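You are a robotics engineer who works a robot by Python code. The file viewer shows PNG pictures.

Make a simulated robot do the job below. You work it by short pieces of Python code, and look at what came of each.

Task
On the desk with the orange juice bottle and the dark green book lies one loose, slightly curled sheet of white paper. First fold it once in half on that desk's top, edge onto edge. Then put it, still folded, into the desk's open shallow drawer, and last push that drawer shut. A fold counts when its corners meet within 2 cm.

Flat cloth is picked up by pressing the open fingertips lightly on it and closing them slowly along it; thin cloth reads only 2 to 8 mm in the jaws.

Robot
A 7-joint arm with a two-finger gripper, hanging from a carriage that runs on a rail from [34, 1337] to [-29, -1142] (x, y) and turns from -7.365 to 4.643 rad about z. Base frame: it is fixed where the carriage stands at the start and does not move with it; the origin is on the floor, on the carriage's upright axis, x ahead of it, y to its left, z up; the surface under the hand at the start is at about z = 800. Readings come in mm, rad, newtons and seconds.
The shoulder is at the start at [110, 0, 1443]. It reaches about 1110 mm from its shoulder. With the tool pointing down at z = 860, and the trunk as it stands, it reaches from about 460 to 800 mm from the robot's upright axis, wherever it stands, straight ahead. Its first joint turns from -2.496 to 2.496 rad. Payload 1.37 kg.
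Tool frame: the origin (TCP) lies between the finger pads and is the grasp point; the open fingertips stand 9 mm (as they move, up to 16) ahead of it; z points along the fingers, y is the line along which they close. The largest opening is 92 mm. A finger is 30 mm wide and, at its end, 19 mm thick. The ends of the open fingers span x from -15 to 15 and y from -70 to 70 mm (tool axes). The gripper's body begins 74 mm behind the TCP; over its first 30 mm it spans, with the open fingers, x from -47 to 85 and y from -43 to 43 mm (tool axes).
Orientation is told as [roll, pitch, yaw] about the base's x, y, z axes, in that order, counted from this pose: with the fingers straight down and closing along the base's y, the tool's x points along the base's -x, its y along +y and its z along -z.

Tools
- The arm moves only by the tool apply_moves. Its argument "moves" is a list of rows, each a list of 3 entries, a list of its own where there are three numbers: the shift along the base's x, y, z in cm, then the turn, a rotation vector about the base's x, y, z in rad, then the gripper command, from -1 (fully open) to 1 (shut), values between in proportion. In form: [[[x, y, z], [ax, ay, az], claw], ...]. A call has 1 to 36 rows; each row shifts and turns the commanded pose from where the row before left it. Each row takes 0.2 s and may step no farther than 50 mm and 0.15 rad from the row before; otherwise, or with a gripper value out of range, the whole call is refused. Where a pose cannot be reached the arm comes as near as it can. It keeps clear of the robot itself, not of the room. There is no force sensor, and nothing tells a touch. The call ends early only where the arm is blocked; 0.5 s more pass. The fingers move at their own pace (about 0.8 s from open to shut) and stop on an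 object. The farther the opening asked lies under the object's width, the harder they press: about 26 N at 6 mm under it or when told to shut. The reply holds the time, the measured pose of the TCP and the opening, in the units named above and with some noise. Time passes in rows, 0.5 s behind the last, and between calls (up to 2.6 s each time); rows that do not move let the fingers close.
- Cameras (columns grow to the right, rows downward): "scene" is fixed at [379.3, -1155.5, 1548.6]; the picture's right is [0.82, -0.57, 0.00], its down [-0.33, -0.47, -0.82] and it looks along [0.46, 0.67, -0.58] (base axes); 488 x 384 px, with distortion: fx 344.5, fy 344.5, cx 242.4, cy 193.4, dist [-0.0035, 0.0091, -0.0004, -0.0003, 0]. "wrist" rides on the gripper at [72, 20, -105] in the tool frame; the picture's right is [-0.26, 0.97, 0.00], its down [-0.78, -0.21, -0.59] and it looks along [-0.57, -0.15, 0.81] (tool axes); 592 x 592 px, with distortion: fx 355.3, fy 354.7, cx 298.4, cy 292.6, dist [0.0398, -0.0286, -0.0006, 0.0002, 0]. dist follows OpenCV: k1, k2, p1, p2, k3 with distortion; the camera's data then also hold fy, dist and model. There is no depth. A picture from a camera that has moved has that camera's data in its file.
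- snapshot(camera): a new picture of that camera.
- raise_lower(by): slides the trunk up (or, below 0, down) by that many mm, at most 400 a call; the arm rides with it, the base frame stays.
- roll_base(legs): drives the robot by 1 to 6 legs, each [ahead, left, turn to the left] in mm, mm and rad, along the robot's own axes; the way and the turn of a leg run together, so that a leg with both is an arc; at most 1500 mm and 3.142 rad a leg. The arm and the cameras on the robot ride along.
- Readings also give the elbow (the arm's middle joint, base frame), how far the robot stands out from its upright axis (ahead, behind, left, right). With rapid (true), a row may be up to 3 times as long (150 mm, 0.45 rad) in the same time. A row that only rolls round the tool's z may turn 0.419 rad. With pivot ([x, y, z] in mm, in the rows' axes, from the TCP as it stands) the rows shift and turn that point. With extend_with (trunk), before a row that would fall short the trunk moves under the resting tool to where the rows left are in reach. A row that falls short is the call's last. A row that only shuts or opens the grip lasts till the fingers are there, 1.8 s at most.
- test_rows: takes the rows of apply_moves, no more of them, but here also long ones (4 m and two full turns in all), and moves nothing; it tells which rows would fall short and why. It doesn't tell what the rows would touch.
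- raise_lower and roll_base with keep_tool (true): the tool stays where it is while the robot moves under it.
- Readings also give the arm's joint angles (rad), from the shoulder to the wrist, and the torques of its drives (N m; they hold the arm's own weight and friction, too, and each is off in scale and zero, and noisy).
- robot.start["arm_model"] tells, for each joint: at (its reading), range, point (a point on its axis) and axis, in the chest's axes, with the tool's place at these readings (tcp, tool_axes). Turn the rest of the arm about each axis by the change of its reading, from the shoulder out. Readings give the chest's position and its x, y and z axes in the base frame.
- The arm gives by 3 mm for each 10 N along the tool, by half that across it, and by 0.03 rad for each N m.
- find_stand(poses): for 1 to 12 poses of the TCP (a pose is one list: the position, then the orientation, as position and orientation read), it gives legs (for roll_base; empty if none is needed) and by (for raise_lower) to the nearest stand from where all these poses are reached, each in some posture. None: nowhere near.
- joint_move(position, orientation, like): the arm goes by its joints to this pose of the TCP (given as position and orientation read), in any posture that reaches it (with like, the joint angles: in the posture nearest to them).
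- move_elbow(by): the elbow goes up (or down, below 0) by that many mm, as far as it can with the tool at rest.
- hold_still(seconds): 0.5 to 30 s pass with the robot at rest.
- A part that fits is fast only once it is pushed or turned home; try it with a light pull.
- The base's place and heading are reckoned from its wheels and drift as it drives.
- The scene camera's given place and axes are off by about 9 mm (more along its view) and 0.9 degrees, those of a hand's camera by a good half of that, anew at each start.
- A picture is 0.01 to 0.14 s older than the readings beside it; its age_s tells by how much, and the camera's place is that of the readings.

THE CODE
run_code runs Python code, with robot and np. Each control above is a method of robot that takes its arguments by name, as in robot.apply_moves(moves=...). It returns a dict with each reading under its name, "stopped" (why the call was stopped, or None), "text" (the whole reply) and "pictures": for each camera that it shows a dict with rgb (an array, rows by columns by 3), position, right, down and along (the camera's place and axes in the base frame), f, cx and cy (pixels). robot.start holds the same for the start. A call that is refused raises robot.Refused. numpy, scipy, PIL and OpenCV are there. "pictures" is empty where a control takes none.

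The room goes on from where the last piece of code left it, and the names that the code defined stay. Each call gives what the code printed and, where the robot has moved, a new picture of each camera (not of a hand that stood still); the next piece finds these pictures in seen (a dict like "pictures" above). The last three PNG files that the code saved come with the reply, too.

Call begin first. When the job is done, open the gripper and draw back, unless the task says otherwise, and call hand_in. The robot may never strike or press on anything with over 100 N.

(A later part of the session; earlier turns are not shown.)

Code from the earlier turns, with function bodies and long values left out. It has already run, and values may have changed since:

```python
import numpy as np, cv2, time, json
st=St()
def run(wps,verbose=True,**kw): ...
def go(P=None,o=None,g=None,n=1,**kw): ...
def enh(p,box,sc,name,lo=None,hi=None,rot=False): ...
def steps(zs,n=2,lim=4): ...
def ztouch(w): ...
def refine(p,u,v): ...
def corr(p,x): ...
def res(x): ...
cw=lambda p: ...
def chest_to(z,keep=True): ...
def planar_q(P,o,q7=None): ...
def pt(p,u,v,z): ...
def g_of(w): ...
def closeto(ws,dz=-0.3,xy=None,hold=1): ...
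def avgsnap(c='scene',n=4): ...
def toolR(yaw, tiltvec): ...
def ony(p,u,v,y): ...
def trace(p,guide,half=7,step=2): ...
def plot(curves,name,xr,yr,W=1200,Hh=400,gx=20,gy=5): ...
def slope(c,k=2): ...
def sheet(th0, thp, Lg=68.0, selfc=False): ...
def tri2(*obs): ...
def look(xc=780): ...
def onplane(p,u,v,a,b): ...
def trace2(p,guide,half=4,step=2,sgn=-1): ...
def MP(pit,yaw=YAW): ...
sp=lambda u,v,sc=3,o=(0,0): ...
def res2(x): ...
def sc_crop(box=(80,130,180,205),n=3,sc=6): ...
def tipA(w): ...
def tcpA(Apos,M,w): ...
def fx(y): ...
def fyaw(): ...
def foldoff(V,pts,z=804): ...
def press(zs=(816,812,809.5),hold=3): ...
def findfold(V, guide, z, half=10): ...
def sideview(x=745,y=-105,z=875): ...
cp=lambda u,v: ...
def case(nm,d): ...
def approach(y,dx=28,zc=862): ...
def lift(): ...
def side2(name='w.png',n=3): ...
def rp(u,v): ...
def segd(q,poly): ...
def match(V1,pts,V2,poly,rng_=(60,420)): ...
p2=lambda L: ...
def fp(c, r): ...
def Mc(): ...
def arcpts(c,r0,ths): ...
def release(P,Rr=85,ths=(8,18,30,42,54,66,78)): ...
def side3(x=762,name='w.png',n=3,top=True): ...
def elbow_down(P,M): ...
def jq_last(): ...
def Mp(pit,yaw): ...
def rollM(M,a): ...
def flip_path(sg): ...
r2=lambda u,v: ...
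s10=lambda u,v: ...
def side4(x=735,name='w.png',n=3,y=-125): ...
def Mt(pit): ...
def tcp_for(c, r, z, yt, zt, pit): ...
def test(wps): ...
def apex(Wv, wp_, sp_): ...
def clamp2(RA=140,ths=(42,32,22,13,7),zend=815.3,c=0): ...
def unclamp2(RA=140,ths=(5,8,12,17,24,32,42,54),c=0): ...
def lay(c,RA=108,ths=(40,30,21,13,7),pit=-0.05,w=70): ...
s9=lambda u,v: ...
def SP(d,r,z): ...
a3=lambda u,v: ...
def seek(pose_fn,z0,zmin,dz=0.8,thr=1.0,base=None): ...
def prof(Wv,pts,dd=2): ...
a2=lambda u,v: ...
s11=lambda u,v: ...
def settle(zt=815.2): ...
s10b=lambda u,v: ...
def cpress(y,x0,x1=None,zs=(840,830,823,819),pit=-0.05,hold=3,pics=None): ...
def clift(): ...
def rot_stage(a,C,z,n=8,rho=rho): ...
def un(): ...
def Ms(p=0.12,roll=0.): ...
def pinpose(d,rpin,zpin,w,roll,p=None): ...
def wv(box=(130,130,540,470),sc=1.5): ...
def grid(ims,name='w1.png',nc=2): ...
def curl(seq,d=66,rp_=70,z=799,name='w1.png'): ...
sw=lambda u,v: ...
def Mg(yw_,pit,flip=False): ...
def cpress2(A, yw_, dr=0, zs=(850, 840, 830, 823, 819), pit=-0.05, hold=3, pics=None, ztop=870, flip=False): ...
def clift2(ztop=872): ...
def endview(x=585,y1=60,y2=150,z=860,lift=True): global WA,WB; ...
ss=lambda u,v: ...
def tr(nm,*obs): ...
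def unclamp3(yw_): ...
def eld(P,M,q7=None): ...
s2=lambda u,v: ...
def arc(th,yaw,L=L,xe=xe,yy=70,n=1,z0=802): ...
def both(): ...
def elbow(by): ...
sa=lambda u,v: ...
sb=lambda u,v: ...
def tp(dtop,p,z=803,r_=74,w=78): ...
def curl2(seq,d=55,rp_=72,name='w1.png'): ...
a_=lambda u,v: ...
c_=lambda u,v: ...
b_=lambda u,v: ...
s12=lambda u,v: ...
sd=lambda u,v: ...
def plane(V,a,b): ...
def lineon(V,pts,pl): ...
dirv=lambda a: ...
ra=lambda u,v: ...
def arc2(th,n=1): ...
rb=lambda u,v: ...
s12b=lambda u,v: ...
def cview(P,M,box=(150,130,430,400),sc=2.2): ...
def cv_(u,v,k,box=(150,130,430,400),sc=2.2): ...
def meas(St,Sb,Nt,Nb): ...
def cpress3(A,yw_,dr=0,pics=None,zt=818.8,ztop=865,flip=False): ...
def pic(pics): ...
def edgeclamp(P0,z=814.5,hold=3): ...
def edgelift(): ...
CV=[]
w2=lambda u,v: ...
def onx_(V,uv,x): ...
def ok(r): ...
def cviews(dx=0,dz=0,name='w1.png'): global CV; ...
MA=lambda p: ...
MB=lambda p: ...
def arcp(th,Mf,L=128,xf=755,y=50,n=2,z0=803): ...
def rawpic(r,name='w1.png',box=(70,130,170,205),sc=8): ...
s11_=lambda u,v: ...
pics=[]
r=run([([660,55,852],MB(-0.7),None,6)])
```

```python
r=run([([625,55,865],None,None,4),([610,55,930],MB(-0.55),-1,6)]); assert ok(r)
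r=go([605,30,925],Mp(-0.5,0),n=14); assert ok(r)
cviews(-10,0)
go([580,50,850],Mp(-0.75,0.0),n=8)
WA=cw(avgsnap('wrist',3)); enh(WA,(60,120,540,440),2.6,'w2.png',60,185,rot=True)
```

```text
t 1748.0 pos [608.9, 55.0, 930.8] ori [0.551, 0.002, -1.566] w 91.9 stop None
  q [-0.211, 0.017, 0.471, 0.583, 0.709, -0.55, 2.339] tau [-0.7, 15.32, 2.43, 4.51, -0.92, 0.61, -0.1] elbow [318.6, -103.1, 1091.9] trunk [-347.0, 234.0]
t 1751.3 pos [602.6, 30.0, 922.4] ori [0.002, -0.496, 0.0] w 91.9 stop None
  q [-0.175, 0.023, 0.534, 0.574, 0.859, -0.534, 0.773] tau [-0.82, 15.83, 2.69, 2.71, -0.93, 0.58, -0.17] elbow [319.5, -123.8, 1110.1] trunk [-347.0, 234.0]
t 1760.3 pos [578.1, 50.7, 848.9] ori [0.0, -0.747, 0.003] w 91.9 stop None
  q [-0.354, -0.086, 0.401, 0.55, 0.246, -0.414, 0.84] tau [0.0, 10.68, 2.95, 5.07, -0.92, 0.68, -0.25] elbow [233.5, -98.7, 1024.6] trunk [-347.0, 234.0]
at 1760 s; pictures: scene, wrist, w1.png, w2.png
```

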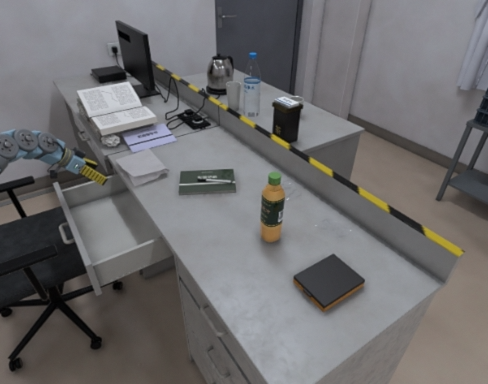

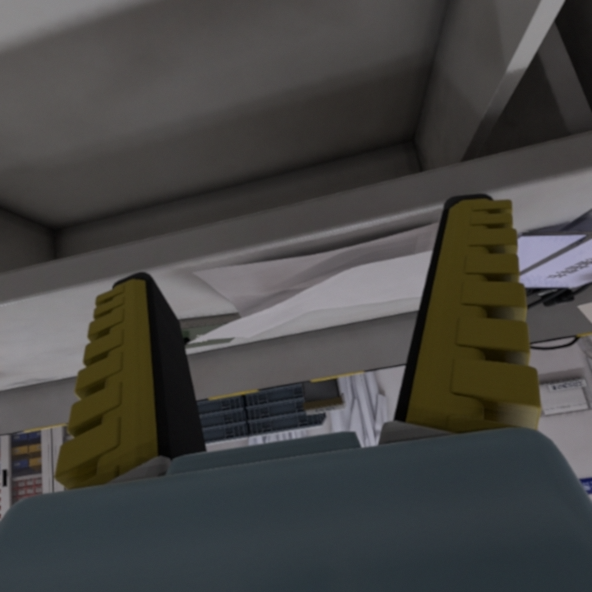

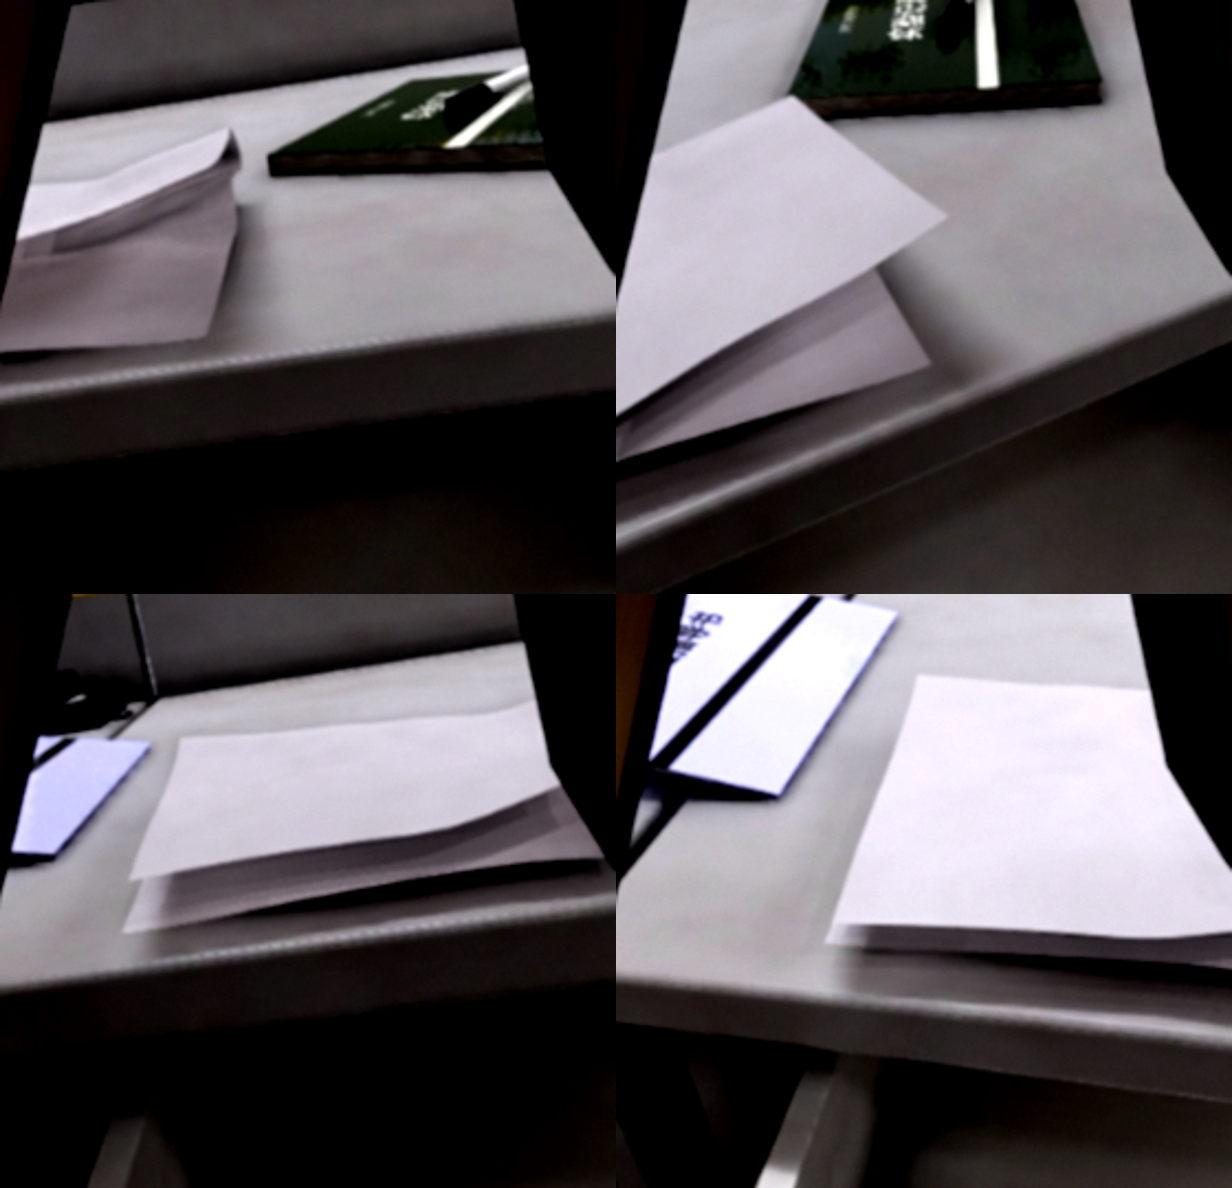

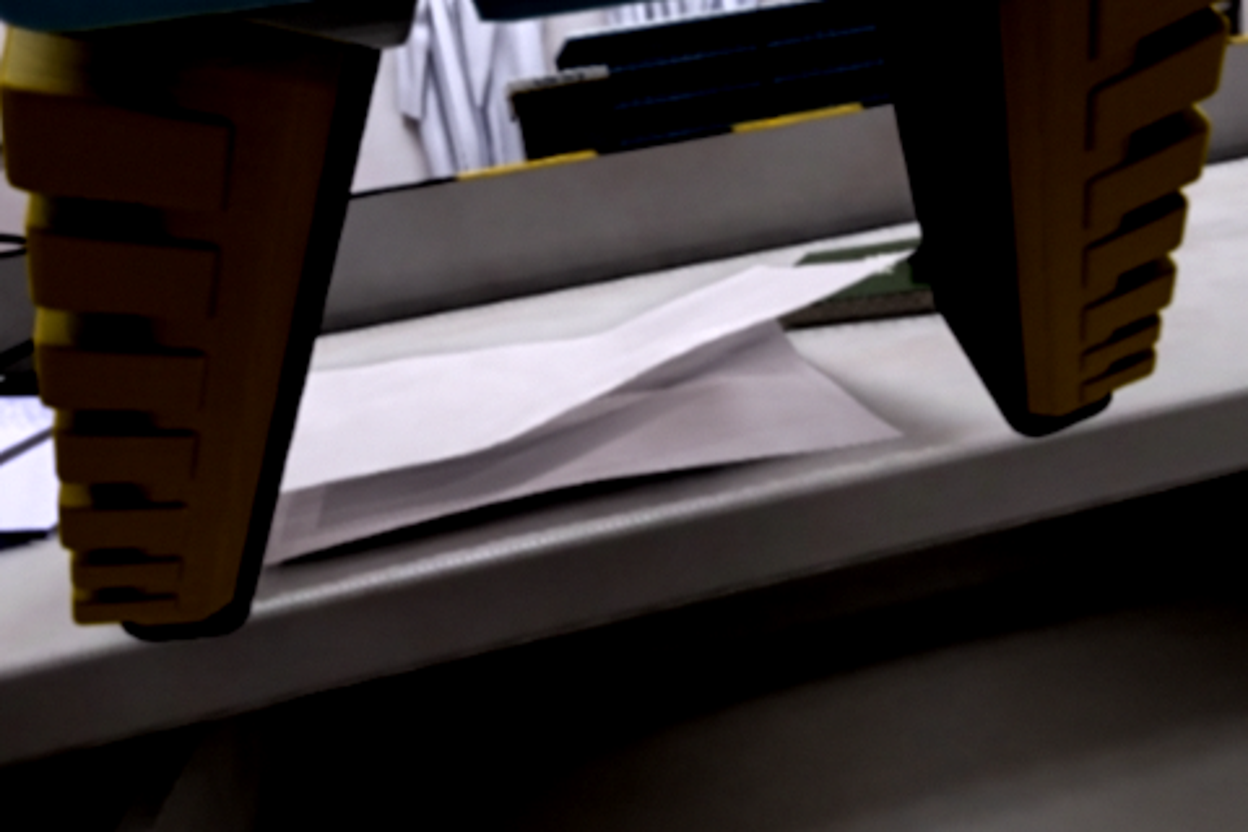

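```python
meas(((222,160),(947,216)),((207,339),(930,363)),((131,879),(835,925)),((123,932),(826,943)))
tr('fS',(CV[0],*cv_(230,128,0)),(CV[1],*cv_(793,96,1)))
tr('fN',(CV[2],*cv_(181,738,2)),(CV[3],*cv_(918,675,3)))
print('top edge',[onx_(WA,w2(*p),672) for p in [(285,492),(350,478),(420,463),(490,444),(560,415),(640,372),(720,338),(800,308),(860,280),(910,256)]])
print('bot edge',[onx_(WA,w2(*p),672) for p in [(275,563),(350,540),(450,515),(550,491),(650,473),(750,460),(830,448),(903,436)]])
print('fold top',[onx_(WA,w2(*p),805) for p in [(320,372),(420,358),(520,346),(595,336),(680,300),(755,267)]])
go([620,50,930],Mp(-0.4,0),n=5,verbose=False)
go([780,50,975],Mp(0.1,0),n=8)
WT=cw(avgsnap('wrist',4)); enh(WT,(100,0,560,400),2.6,'w1.png',110,185,rot=True)
```

```text
St [682.9 -48.6 845.2] [2.8, 2.8]
Sb [679.  -36.2 796.5] [1.1, 1.1]
Nt [669.2 158.9 820.1] [0.0, 0.0]
Nb [683.1 168.7 799.3] [0.1, 0.1]
S [  3.9 -12.4  48.7] 50.4
N [-13.9  -9.8  20.8] 26.9
fS [805.4 -42.7 834.9] [0.7, 0.7]
fN [815.7 162.2 829.4] [0.3, 0.3]
top edge [array([672., 120., 822.]), array([672., 105., 822.]), array([672.,  89., 822.]), array([672.,  72., 823.]), array([672.,  54., 826.]), array([672.,  33., 832.]), array([672.,  12., 836.]), array([672.,  -9., 839.]), array([672., -26., 843.]), array([672., -40., 846.])]
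bot edge [array([672., 126., 806.]), array([672., 109., 807.]), array([672.,  85., 807.]), array([672.,  60., 808.]), array([672.,  35., 806.]), array([672.,   9., 804.]), array([672., -12., 802.]), array([672., -32., 800.])]
fold top [array([805., 128., 830.]), array([805.,  92., 827.]), array([805.,  54., 824.]), array([805.,  25., 822.]), array([805., -10., 829.]), array([805., -42., 836.])]
t 1763.9 pos [778.3, 51.7, 973.7] ori [0.001, 0.106, 0.002] w 91.9 stop None
  q [-0.447, 0.459, 0.253, 0.051, 0.091, -0.571, -0.051] tau [0.08, 29.8, -0.82, 6.4, -0.16, -0.25, -0.25] elbow [580.2, 60.0, 1276.7] trunk [-347.0, 234.0]
at 1764 s; pictures: scene, wrist, w1.png
```

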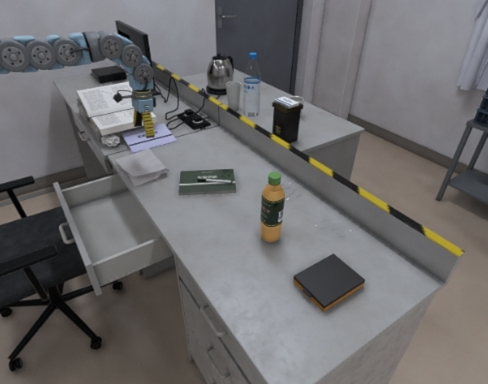

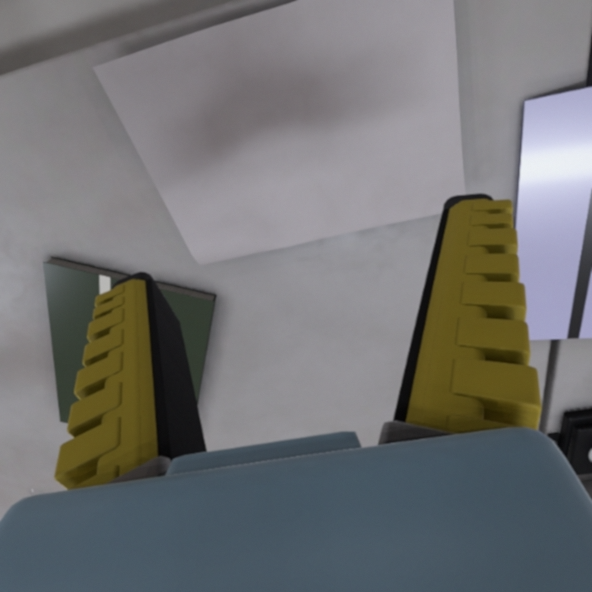

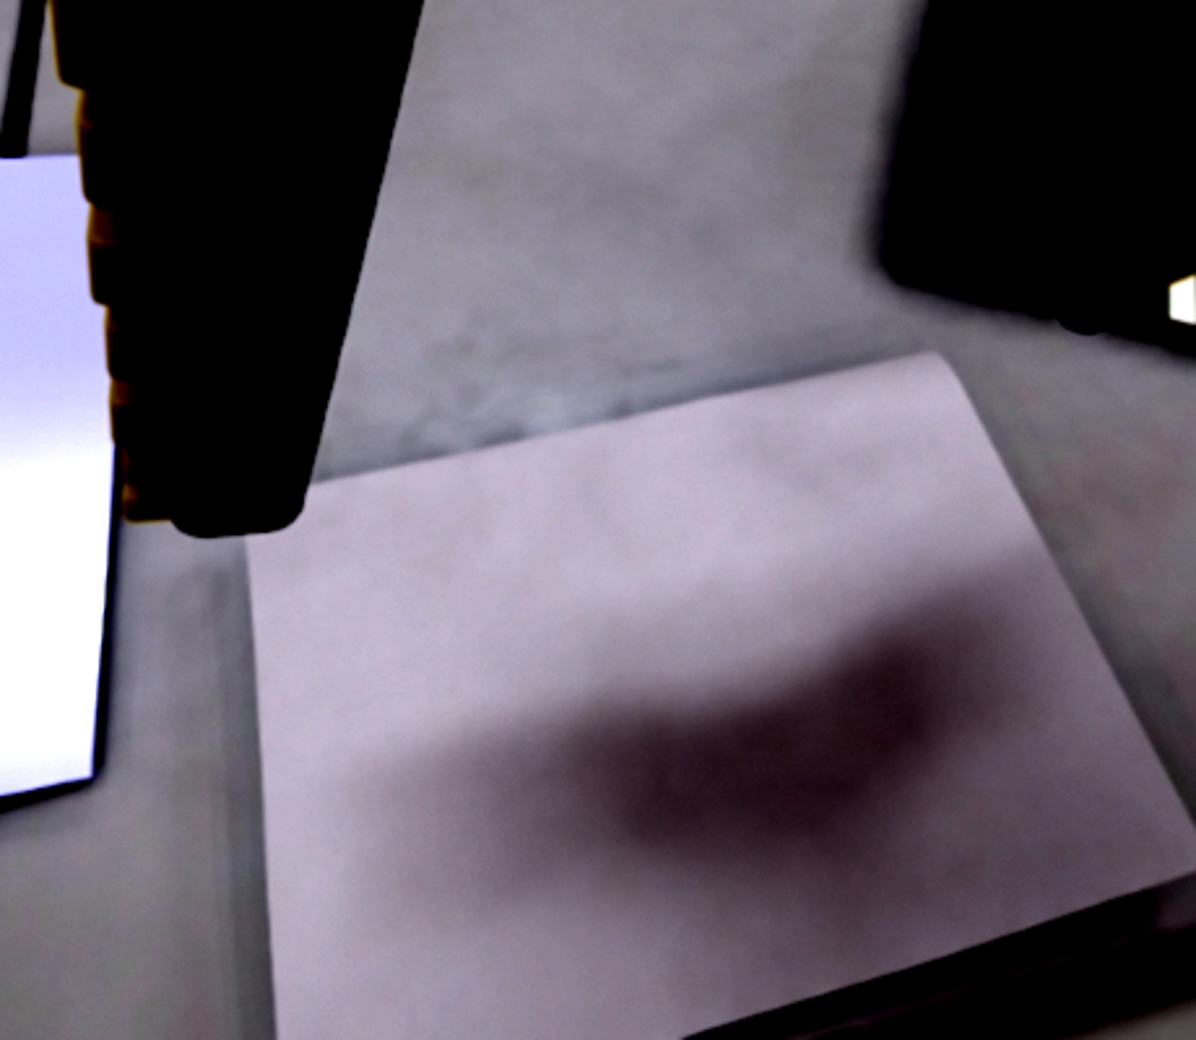

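```python
r=go([700,40,960],Mp(-0.3,-0.03),n=6,verbose=False)
r=elbow(-130)
chest_to(1400)
r=go([706,22,885],Mp(-0.4,-0.03),n=6); assert ok(r)
pics=[]; pic(pics)
edgeclamp(np.array([700.,22.])); pic(pics)
r=edgelift(); pic(pics); grid(pics,'w1.png',1)
```

```text
t 1768.3 pos [698.4, 40.6, 958.7] ori [0.004, -0.294, -0.028] w 91.9 stop None
  q [-0.571, 0.141, 0.63, 0.394, 1.098, -0.583, 0.559] tau [0.06, 18.76, 9.54, 2.57, -0.43, 0.54, -0.22] elbow [431.2, -72.0, 1162.7] trunk [-327.0, 254.0]
t 1769.1 pos [698.3, 40.9, 958.8] ori [0.004, -0.292, -0.028] w 91.9 stop None
  q [-0.572, 0.145, 0.639, 0.396, 1.117, -0.586, 0.56] tau [-0.22, 19.2, 9.47, 2.16, -0.51, 0.44, -0.16] elbow [431.7, -72.0, 1164.0] trunk [-317.0, 264.0]
t 1771.0 pos [704.6, 22.3, 885.0] ori [-0.001, -0.396, -0.032] w 91.9 stop None
  q [-0.541, 0.103, 0.611, 0.401, 1.009, -0.52, 0.571] tau [0.62, 18.27, 10.66, 1.9, -0.5, 0.13, -0.22] elbow [413.3, -88.3, 1097.1] trunk [-291.0, 290.0]
settled [698.8, 22.6, 814.2] 814.5 16.2
at 1779 s; pictures: scene, wrist, w1.png
```

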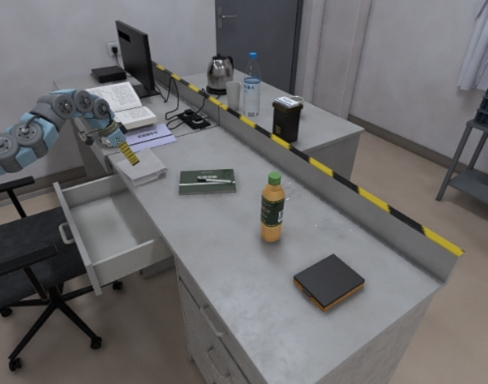

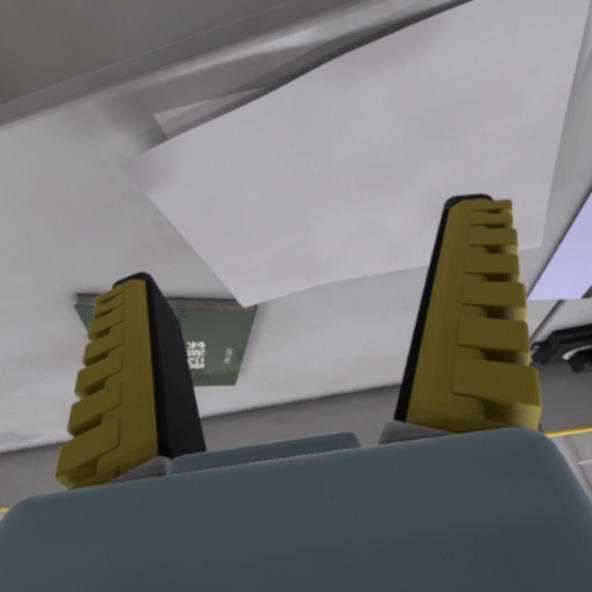

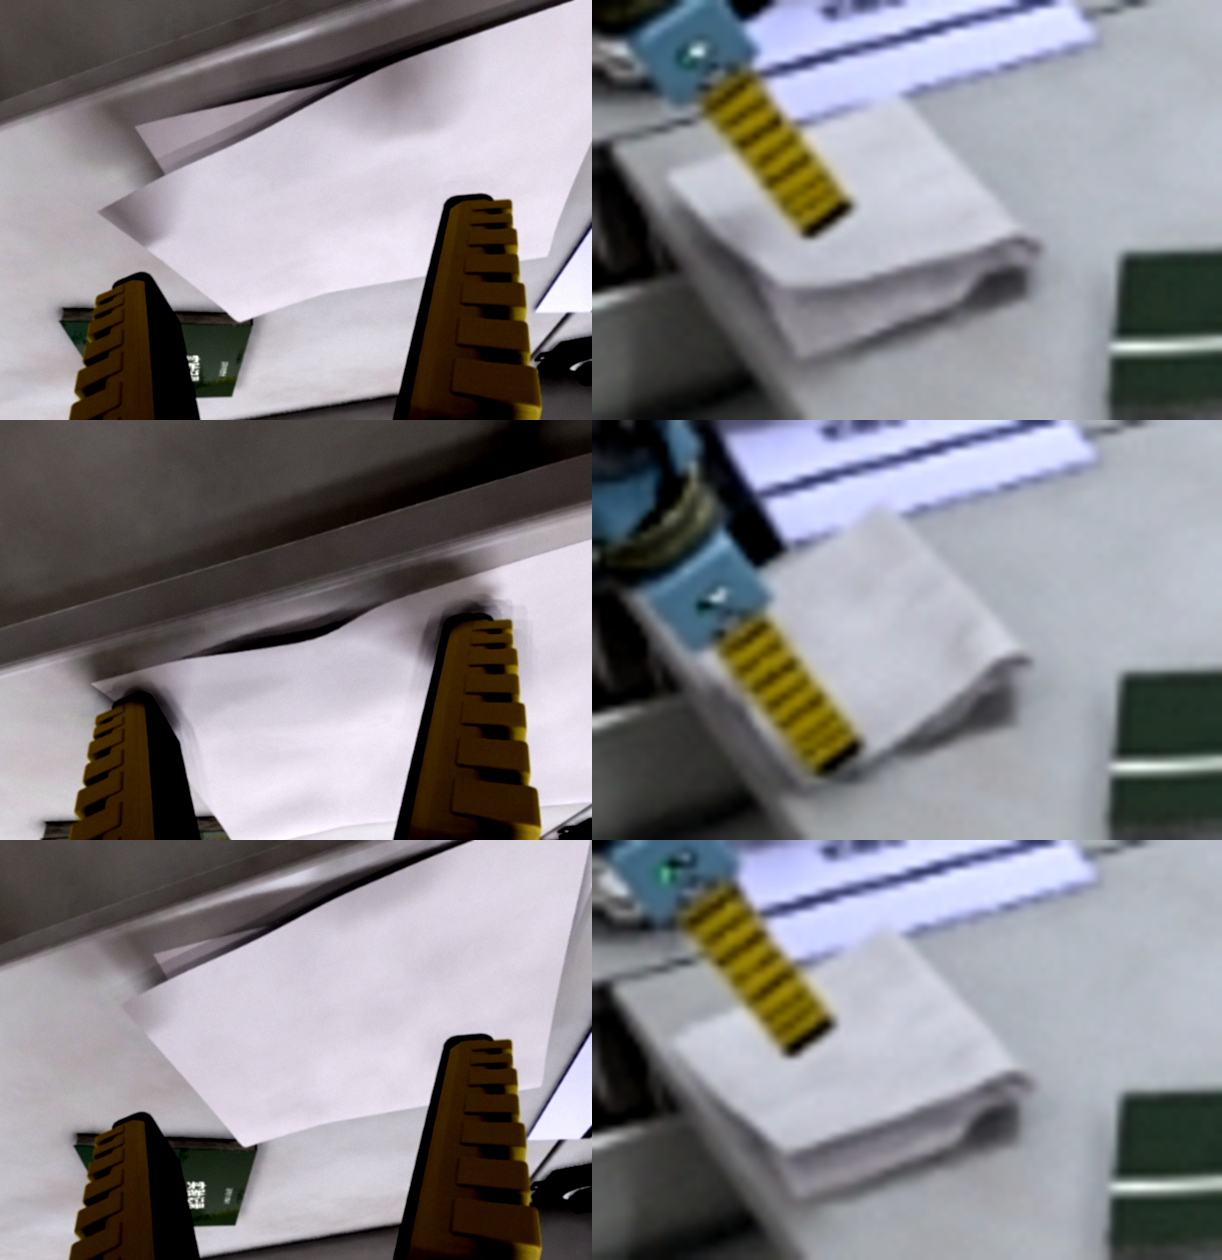

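```python
def front(name='w2.png',x=580,y=50):
    global WA
    go([x,y,850],Mp(-0.75,0.0),n=8,verbose=False)
    WA=cw(avgsnap('wrist',3)); enh(WA,(60,120,540,440),2.6,name,60,185,rot=True)
go([660,30,915],n=3,verbose=False); chest_to(1425)
r=go([605,30,915],Mp(-0.5,0),n=5); assert ok(r)
cviews(-10,0); front()
```

```text
t 1781.5 pos [659.5, 30.8, 912.3] ori [0.002, -0.396, -0.032] w 91.9 stop None
  q [-0.353, 0.077, 0.517, 0.482, 0.881, -0.553, 0.653] tau [0.72, 17.22, 5.66, 3.5, -0.46, 0.43, -0.12] elbow [376.3, -101.2, 1108.3] trunk [-340.0, 241.0]
t 1782.9 pos [602.7, 28.7, 913.4] ori [-0.001, -0.496, -0.008] w 91.9 stop None
  q [-0.159, 0.021, 0.492, 0.576, 0.796, -0.548, 0.733] tau [-1.14, 13.84, 2.33, 4.07, -0.68, 0.37, -0.14] elbow [317.2, -119.7, 1093.9] trunk [-340.0, 241.0]
at 1791 s; pictures: scene, wrist, w1.png, w2.png
```

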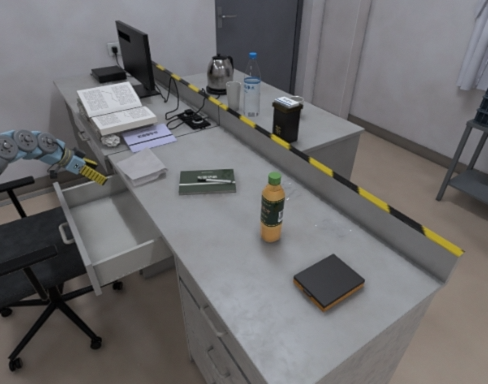

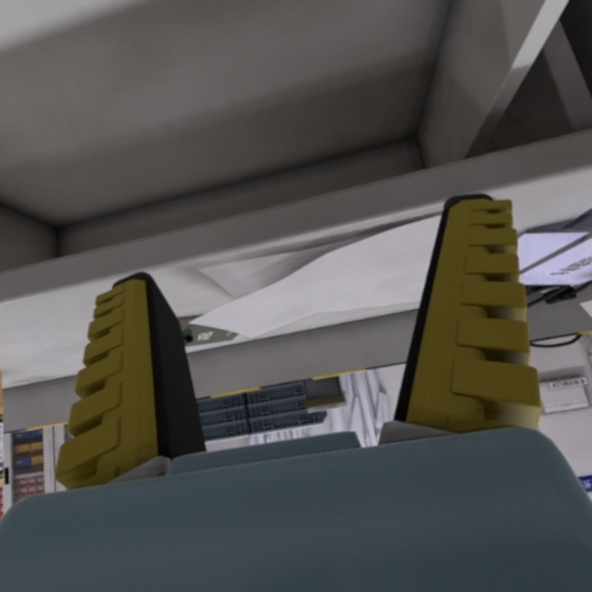

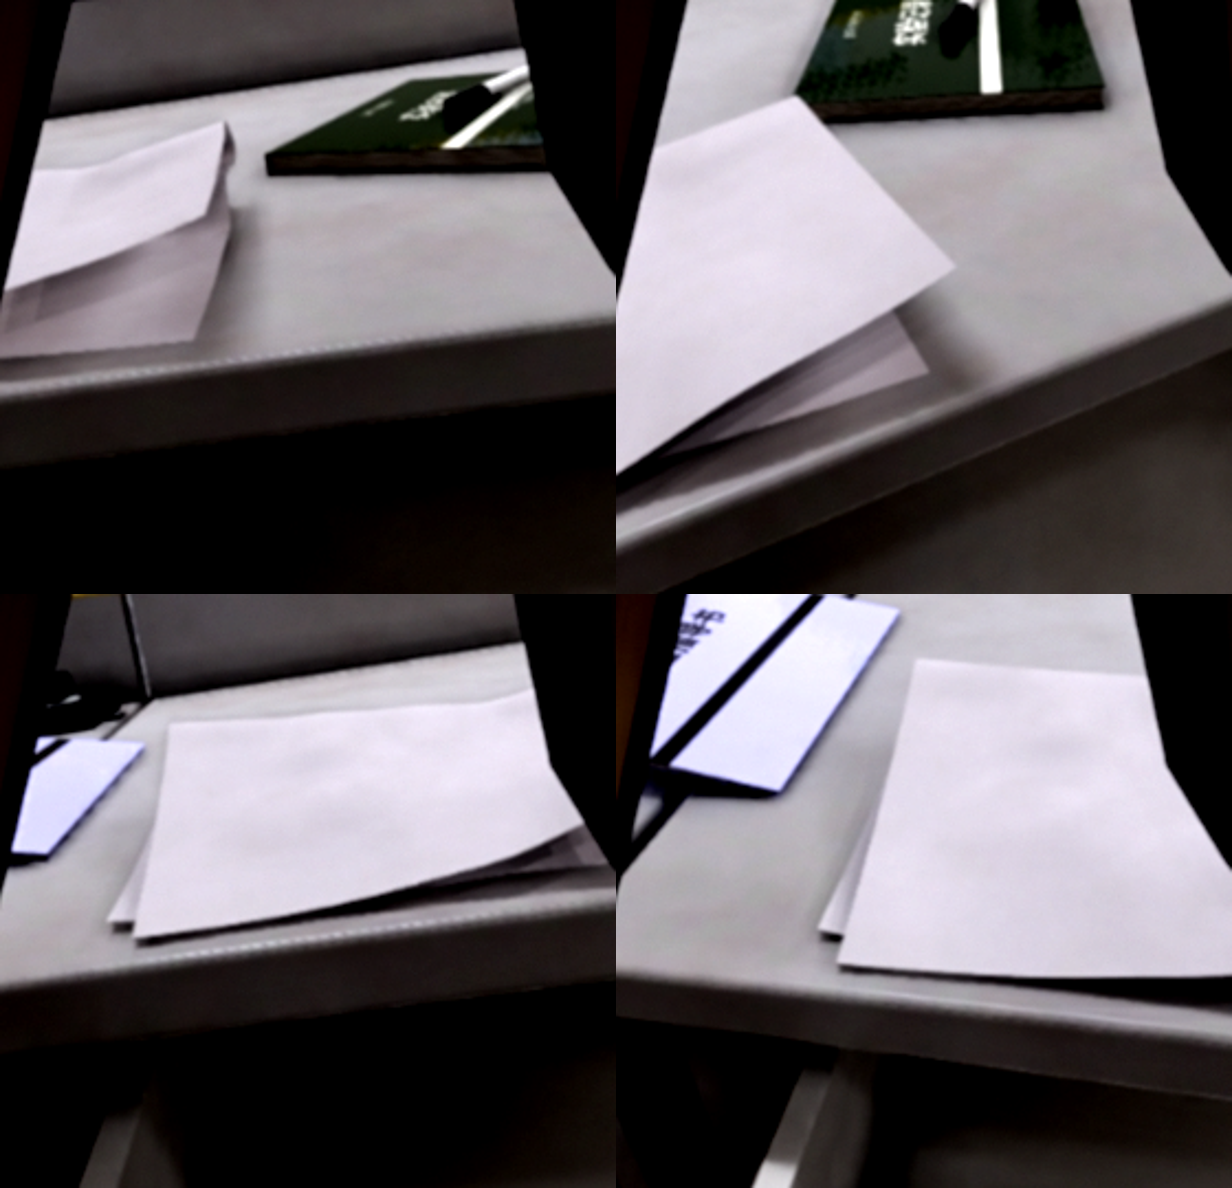

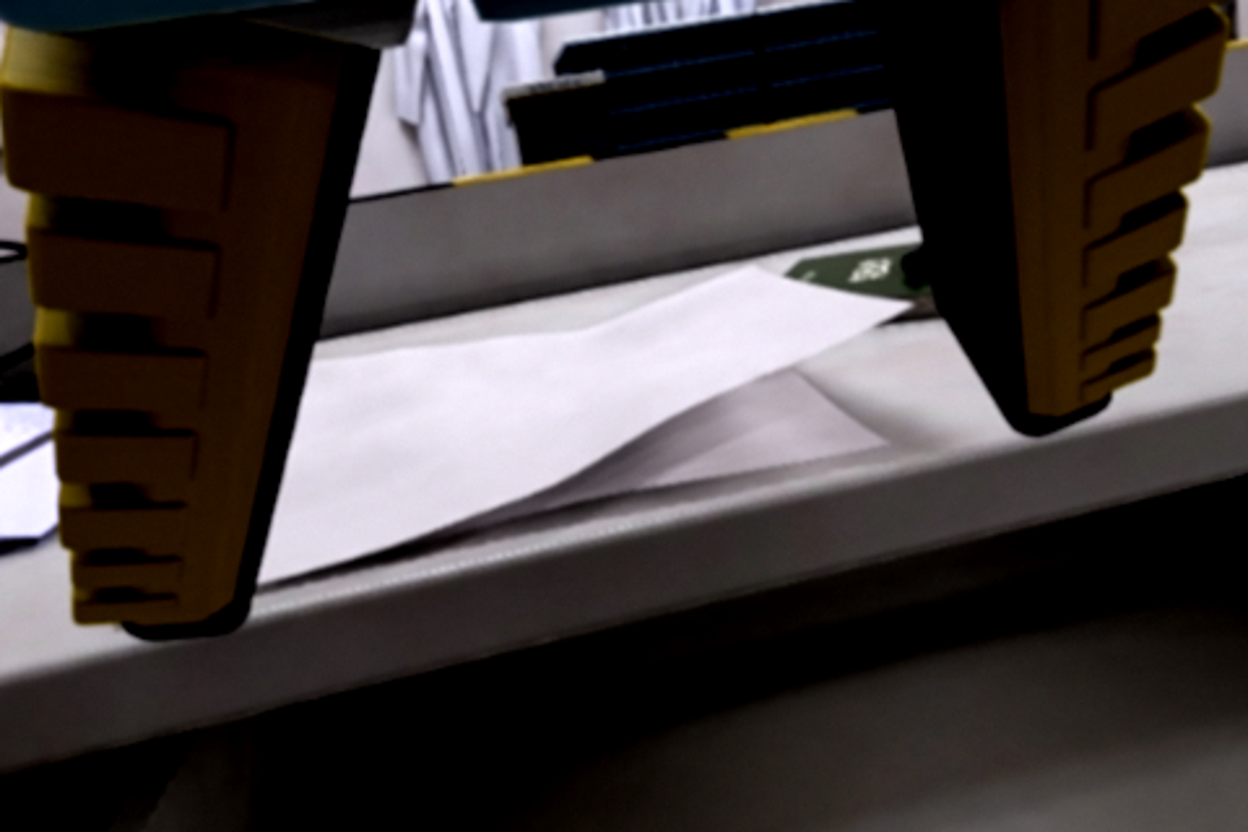

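```python
meas(((206,217),(957,267)),((193,340),(928,373)),((134,936),(838,963)),((108,919),(819,929)))
tr('fS',(CV[0],*cv_(222,122,0)),(CV[1],*cv_(797,96,1)))
tr('fN',(CV[2],*cv_(169,724,2)),(CV[3],*cv_(915,660,3)))
print('top edge',[onx_(WA,w2(*p),670) for p in [(262,582),(350,558),(450,526),(550,486),(620,448),(680,412),(740,385),(800,360),(860,330),(912,304)]])
print('bot edge',[onx_(WA,w2(*p),675) for p in [(500,521),(600,497),(700,478),(800,461),(888,445)]])
print('fold top',[onx_(WA,w2(*p),805) for p in [(320,360),(420,347),(520,336),(580,331),(670,296),(755,263)]])
```

```text
St [670.4 -44.9 835.9] [0.3, 0.3]
Sb [672.1 -34.2 800.6] [0.2, 0.2]
Nt [670.3 159.8 804.1] [0.3, 0.3]
Nb [683.  169.5 805. ] [0.4, 0.4]
S [ -1.7 -10.7  35.2] 36.9
N [-12.7  -9.6  -0.9] 16.0
fS [792.4 -41.7 841.1] [0.9, 0.9]
fN [811.3 161.7 838.2] [0.6, 0.6]
top edge [array([670., 127., 804.]), array([670., 107., 804.]), array([670.,  83., 806.]), array([670.,  58., 810.]), array([670.,  39., 816.]), array([670.,  23., 821.]), array([670.,   7., 825.]), array([670.,  -9., 827.]), array([670., -26., 832.]), array([670., -40., 835.])]
bot edge [array([675.,  71., 803.]), array([675.,  46., 803.]), array([675.,  20., 802.]), array([675.,  -7., 800.]), array([675., -32., 799.])]
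fold top [array([805., 124., 835.]), array([805.,  88., 833.]), array([805.,  51., 829.]), array([805.,  28., 826.]), array([805.,  -9., 833.]), array([805., -45., 839.])]
at 1791 s; pictures: none, as the robot has not moved
```

```python
print([(w,round(float(ztouch(w)),1)) for w in (92,85,78,70,62,55,45,35)])
r=go([620,35,900],Mp(-0.5,0),n=5,verbose=False)
r=go([700,34,885],Mp(-0.4,-0.04),n=6); assert ok(r)
chest_to(1400)
pics=[]
edgeclamp(np.array([702.,34.])); pic(pics)
def hump(ws,z0,y0,x0,dz=-0.5,pics=None,k=0.5):
    for w in ws:
        e=float(ztouch(w)-ztouch(92.3))
        r=run([([x0-e*np.sin(0.4),y0+k*(92.3-w),z0+e*np.cos(0.4)+dz],None,g_of(w),1),(None,None,None,2)],verbose=False)
        print(w,r['width'],r['position'],r['joint torques'])
        if not ok(r): break
        if pics is not None: pic(pics)
z0=st.p[2]
hump([87,82],z0,34,702,pics=pics)
grid(pics,'w1.png',1)
```

```text
[(92, 809.0), (85, 811.3), (78, 813.4), (70, 814.8), (62, 815.8), (55, 816.4), (45, 816.4), (35, 815.9)]
t 1794.6 pos [697.7, 32.6, 884.6] ori [-0.004, -0.396, -0.039] w 91.9 stop None
  q [-0.375, 0.106, 0.379, 0.429, 0.599, -0.548, 0.475] tau [-0.64, 18.55, 5.65, 5.17, -0.51, 0.78, -0.15] elbow [396.0, -56.8, 1076.7] trunk [-340.0, 241.0]
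t 1795.7 pos [696.7, 32.3, 883.6] ori [-0.004, -0.398, -0.037] w 91.9 stop None
  q [-0.36, 0.113, 0.398, 0.445, 0.648, -0.571, 0.501] tau [0.74, 20.54, 6.77, 5.01, -0.47, 0.59, -0.22] elbow [402.2, -64.1, 1065.8] trunk [-316.0, 265.0]
settled [700.4, 32.1, 813.1] 814.5 14.61
87 84.2 [700.9, 37.8, 815.6] [-1.27, 8.56, 4.36, -0.84, -0.22, -1.61, -0.26]
82 81.5 [698.8, 38.6, 817.0] [-0.38, 14.74, 4.47, 2.48, -0.18, -0.49, -0.27]
at 1801 s; pictures: scene, wrist, w1.png
```

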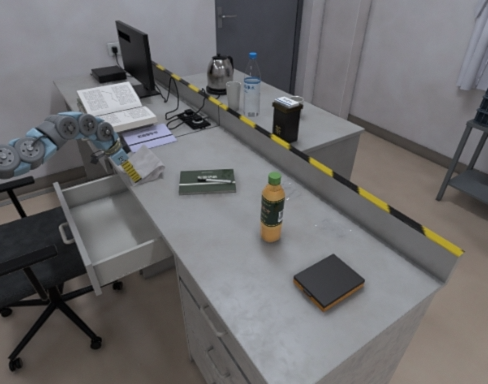

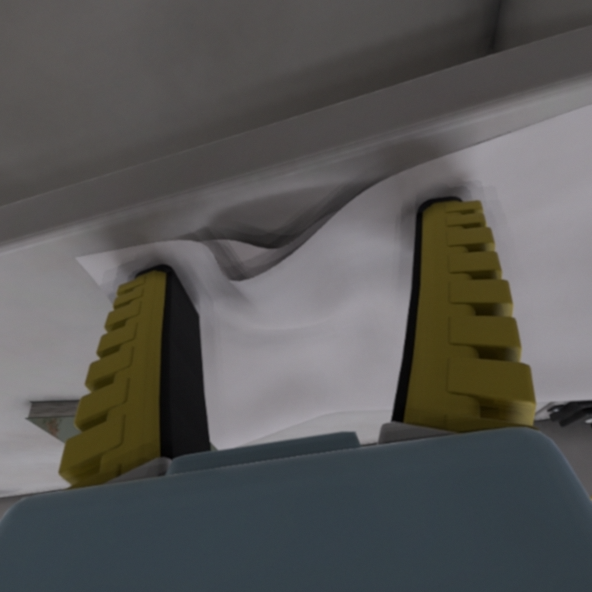

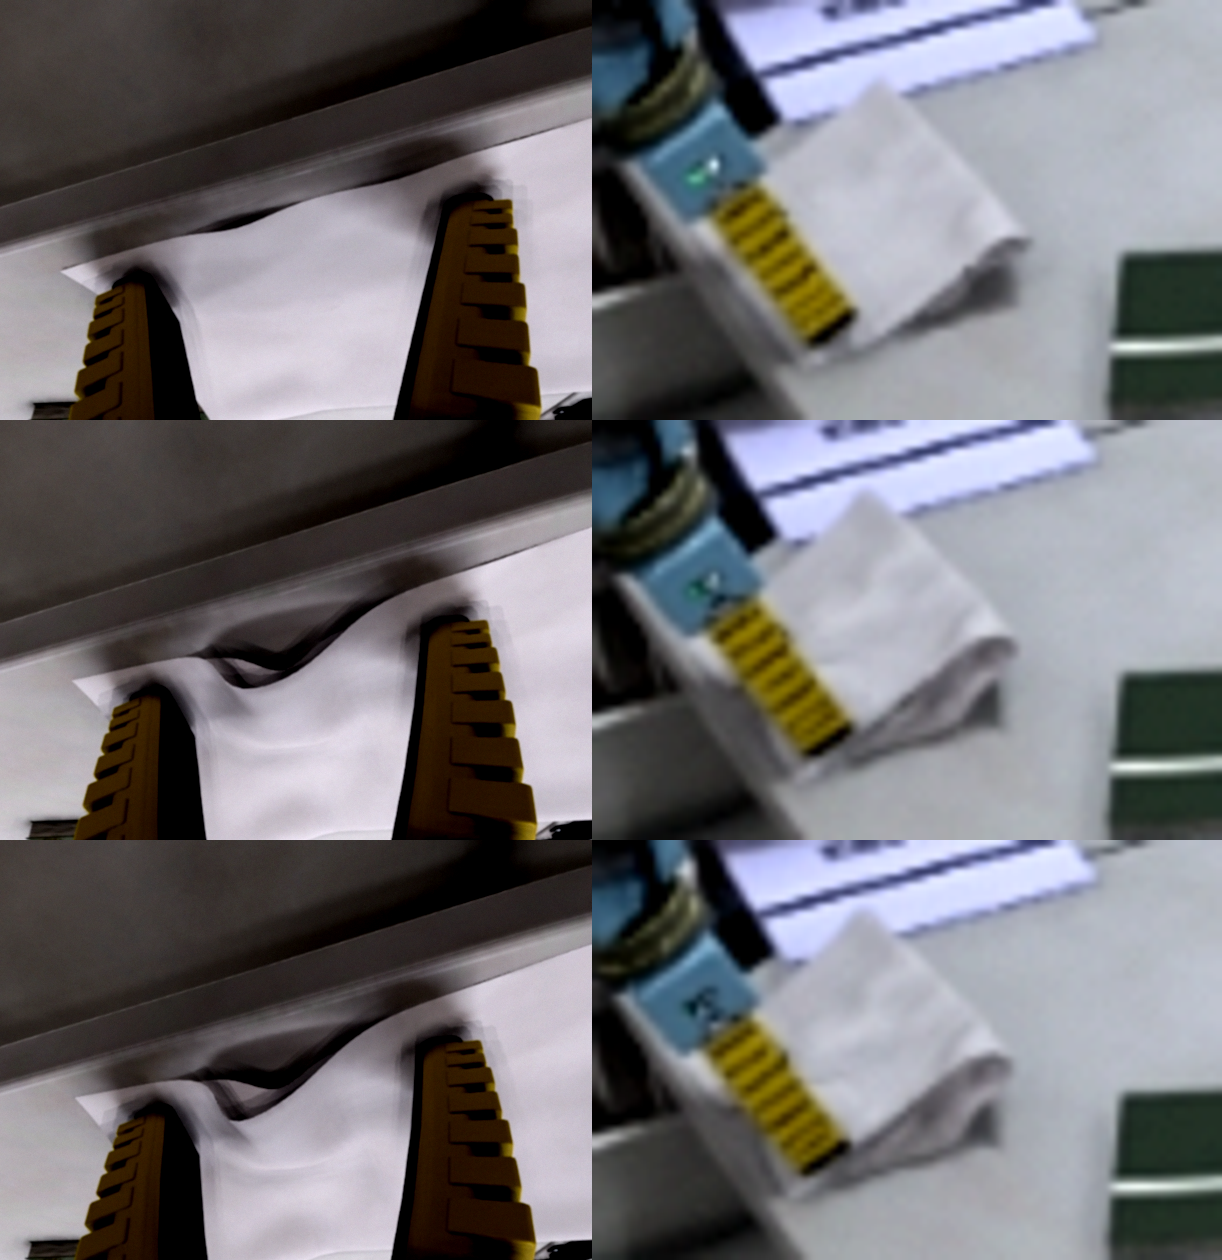

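```python
pics=[]
r=edgelift(); assert ok(r); pic(pics); grid(pics,'w.png',1)
go([660,30,915],g=-1,n=3,verbose=False); chest_to(1425)
r=go([605,30,915],Mp(-0.5,0),n=5); assert ok(r)
front()
```

```text
drift [-3.5 -1.4 -1.6]
t 1807.8 pos [656.5, 28.6, 913.4] ori [-0.001, -0.4, -0.042] w 92.2 stop None
  q [-0.283, 0.082, 0.433, 0.499, 0.747, -0.585, 0.606] tau [-0.03, 17.92, 4.08, 4.29, -0.59, 0.67, -0.18] elbow [373.5, -88.7, 1093.5] trunk [-342.0, 239.0]
t 1809.4 pos [606.4, 31.2, 915.4] ori [0.0, -0.499, 0.003] w 91.5 stop None
  q [-0.145, 0.024, 0.442, 0.579, 0.726, -0.565, 0.672] tau [-0.42, 16.16, 2.24, 3.85, -0.77, 0.86, -0.16] elbow [315.7, -108.4, 1079.3] trunk [-342.0, 239.0]
at 1811 s; pictures: scene, wrist, w.png, w2.png
```

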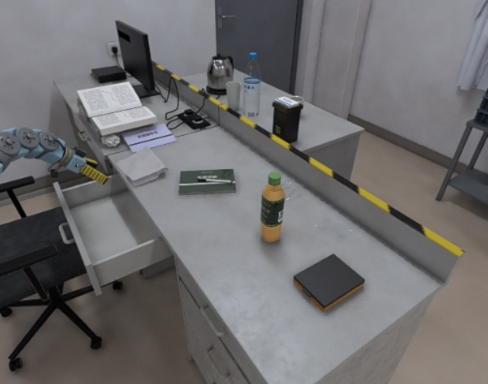

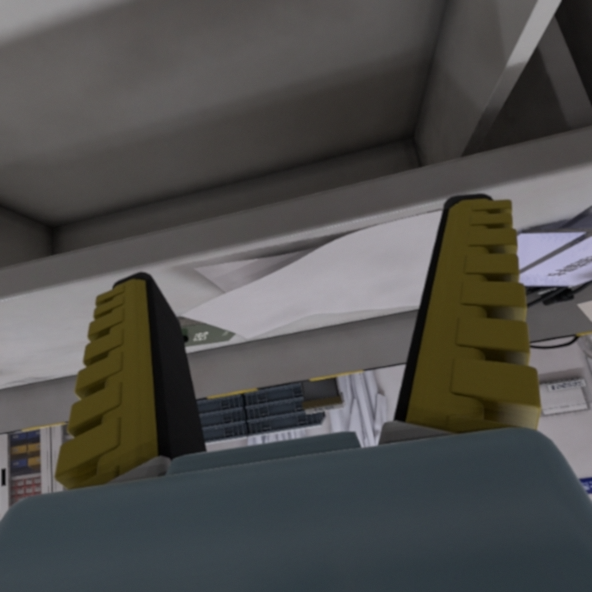

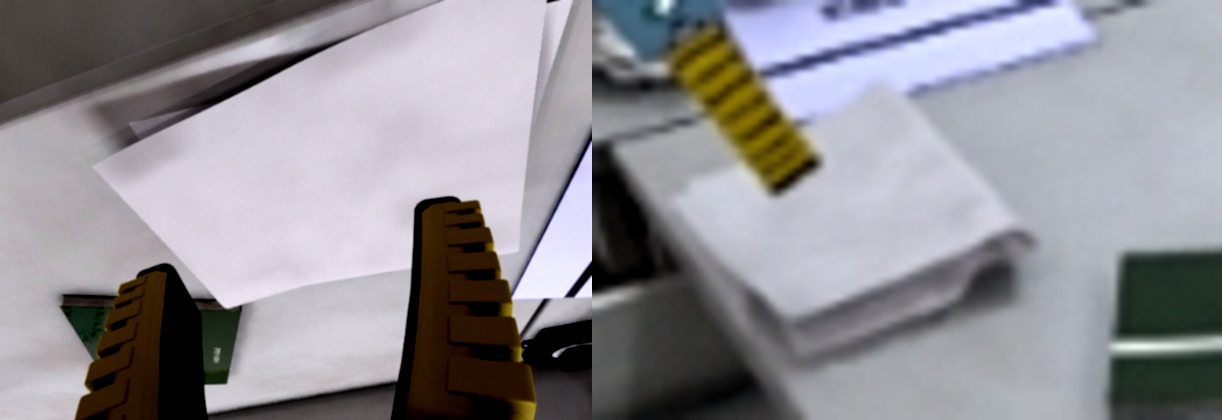

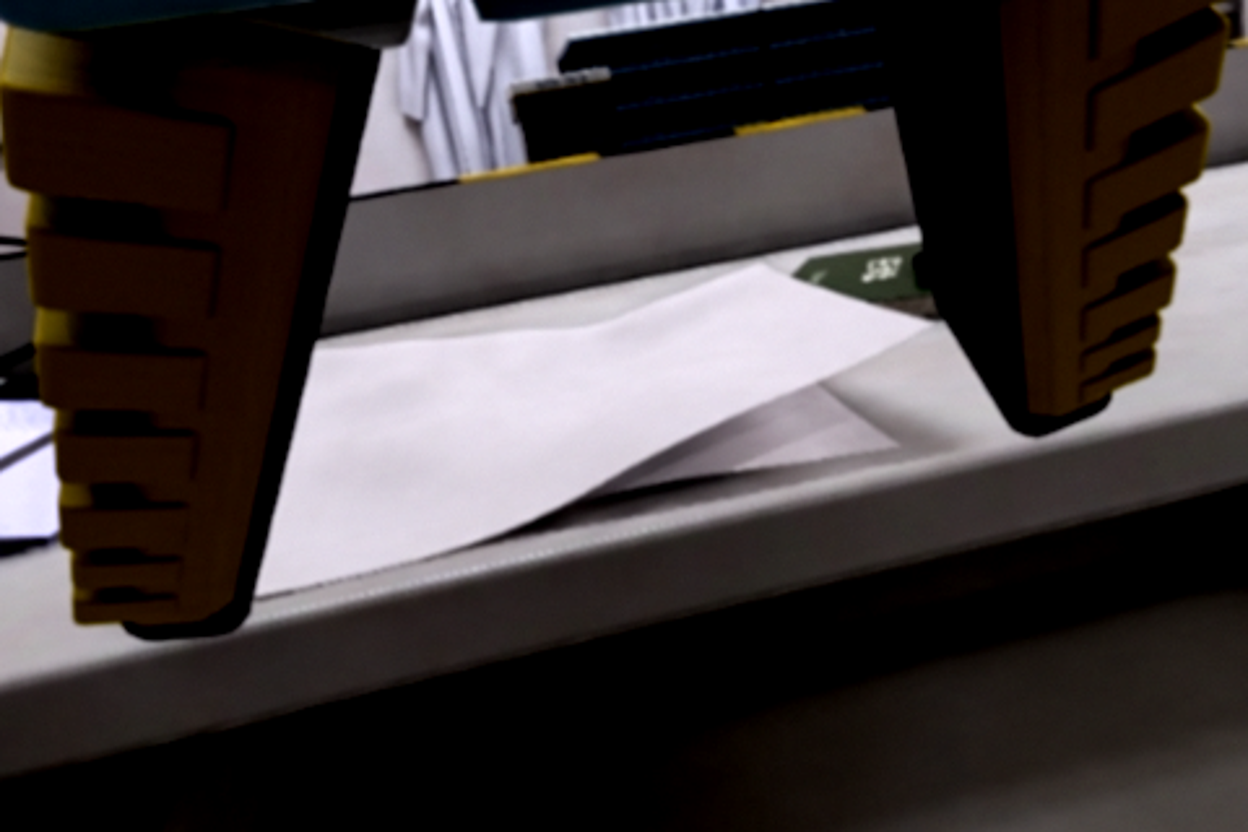

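```python
r=go([620,55,905],Mp(-0.5,0),n=5,verbose=False)
r=go([725,60,880],Mp(-0.4,-0.05),n=6); assert ok(r)
chest_to(1385)
def rotwp(a0,a1,C0,C1,z,n=8,rho=-18):
    return [([*(np.array(C0)+(np.array(C1)-C0)*i/n+rho*dirv(a0+(a1-a0)*i/n)),z],Mp(-0.4,a0+(a1-a0)*i/n),None,1) for i in range(n+1)]
print(test(rotwp(-0.05,-1.596,np.array([743.,60]),[733.,62],814)))
```

```text
t 1814.6 pos [726.2, 59.8, 879.2] ori [-0.002, -0.396, -0.046] w 91.9 stop None
  q [-0.532, 0.131, 0.414, 0.372, 0.611, -0.52, 0.483] tau [-0.18, 23.52, 8.91, 4.74, -0.55, 0.75, -0.19] elbow [420.9, -30.0, 1090.2] trunk [-342.0, 239.0]
t 1815.9 pos [725.5, 60.4, 879.9] ori [-0.003, -0.4, -0.043] w 91.9 stop None
  q [-0.506, 0.14, 0.44, 0.4, 0.672, -0.555, 0.515] tau [0.44, 20.35, 7.78, 4.65, -0.51, 0.74, -0.13] elbow [428.8, -35.0, 1069.2] trunk [-302.0, 279.0]
every row is in reach
True
at 1816 s; pictures: scene, wrist
```

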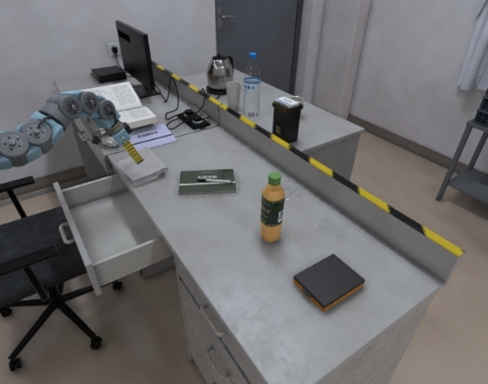

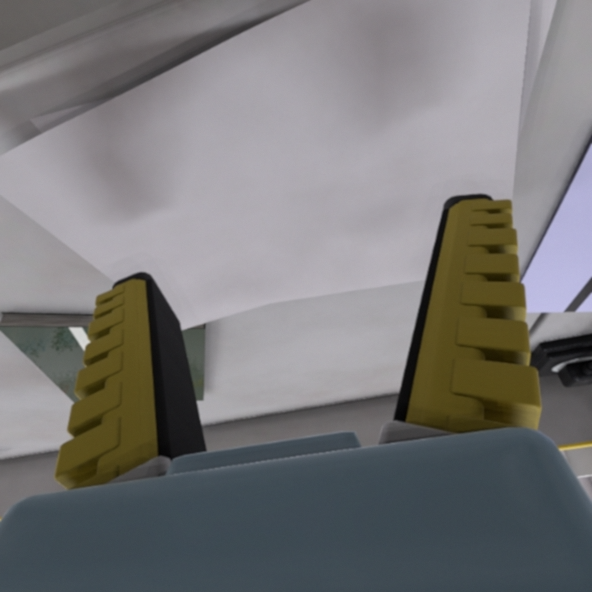

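```python
pics=[]
C0=np.array([743.,60]); a0=-0.05
P0=C0-18*dirv(a0)
r=run([([*P0,845],None,None,3),([*P0,830],None,None,3),([*P0,820],None,None,3),([*P0,814.5],None,None,3),(None,None,None,2)]); assert ok(r)
settle(814.6); z0=st.p[2]
A_=[-0.05,-0.55,-1.07,-1.596]; C_=[C0,np.array([741.,61]),np.array([737.,62]),np.array([731.,62])]
for i in range(3):
    r=run(rotwp(A_[i],A_[i+1],C_[i],C_[i+1],z0,n=10)[1:]); assert ok(r)
    pic(pics)
grid(pics,'w1.png',1)
```

```text
t 1818.8 pos [725.9, 60.7, 814.5] ori [-0.003, -0.4, -0.043] w 91.9 stop None
  q [-0.578, 0.126, 0.414, 0.349, 0.597, -0.49, 0.475] tau [-0.48, 18.41, 8.93, 4.61, -0.47, 0.37, -0.22] elbow [418.0, -24.8, 1037.7] trunk [-302.0, 279.0]
settled [725.9, 60.7, 814.5] 814.5 18.41
t 1821.5 pos [726.1, 70.4, 816.0] ori [-0.003, -0.399, -0.55] w 91.9 stop None
  q [-0.681, 0.155, 0.375, 0.325, 0.339, -0.541, 0.988] tau [-0.93, 20.37, 8.76, 5.42, -0.81, 0.3, -0.15] elbow [434.2, 31.3, 1040.6] trunk [-302.0, 279.0]
t 1824.0 pos [728.7, 78.3, 815.7] ori [0.003, -0.401, -1.066] w 91.9 stop None
  q [-0.78, 0.225, 0.344, 0.241, 0.126, -0.562, 1.412] tau [-0.38, 22.67, 9.04, 5.48, -0.84, 0.36, -0.16] elbow [464.4, 96.2, 1063.8] trunk [-302.0, 279.0]
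t 1826.4 pos [733.3, 79.9, 814.5] ori [0.003, -0.404, -1.596] w 91.9 stop None
  q [-0.716, 0.382, 0.26, 0.042, -0.185, -0.489, 1.847] tau [-0.24, 25.56, 3.31, 6.7, -0.92, -0.21, -0.15] elbow [521.5, 154.5, 1135.5] trunk [-302.0, 279.0]
at 1826 s; pictures: scene, wrist, w1.png
```

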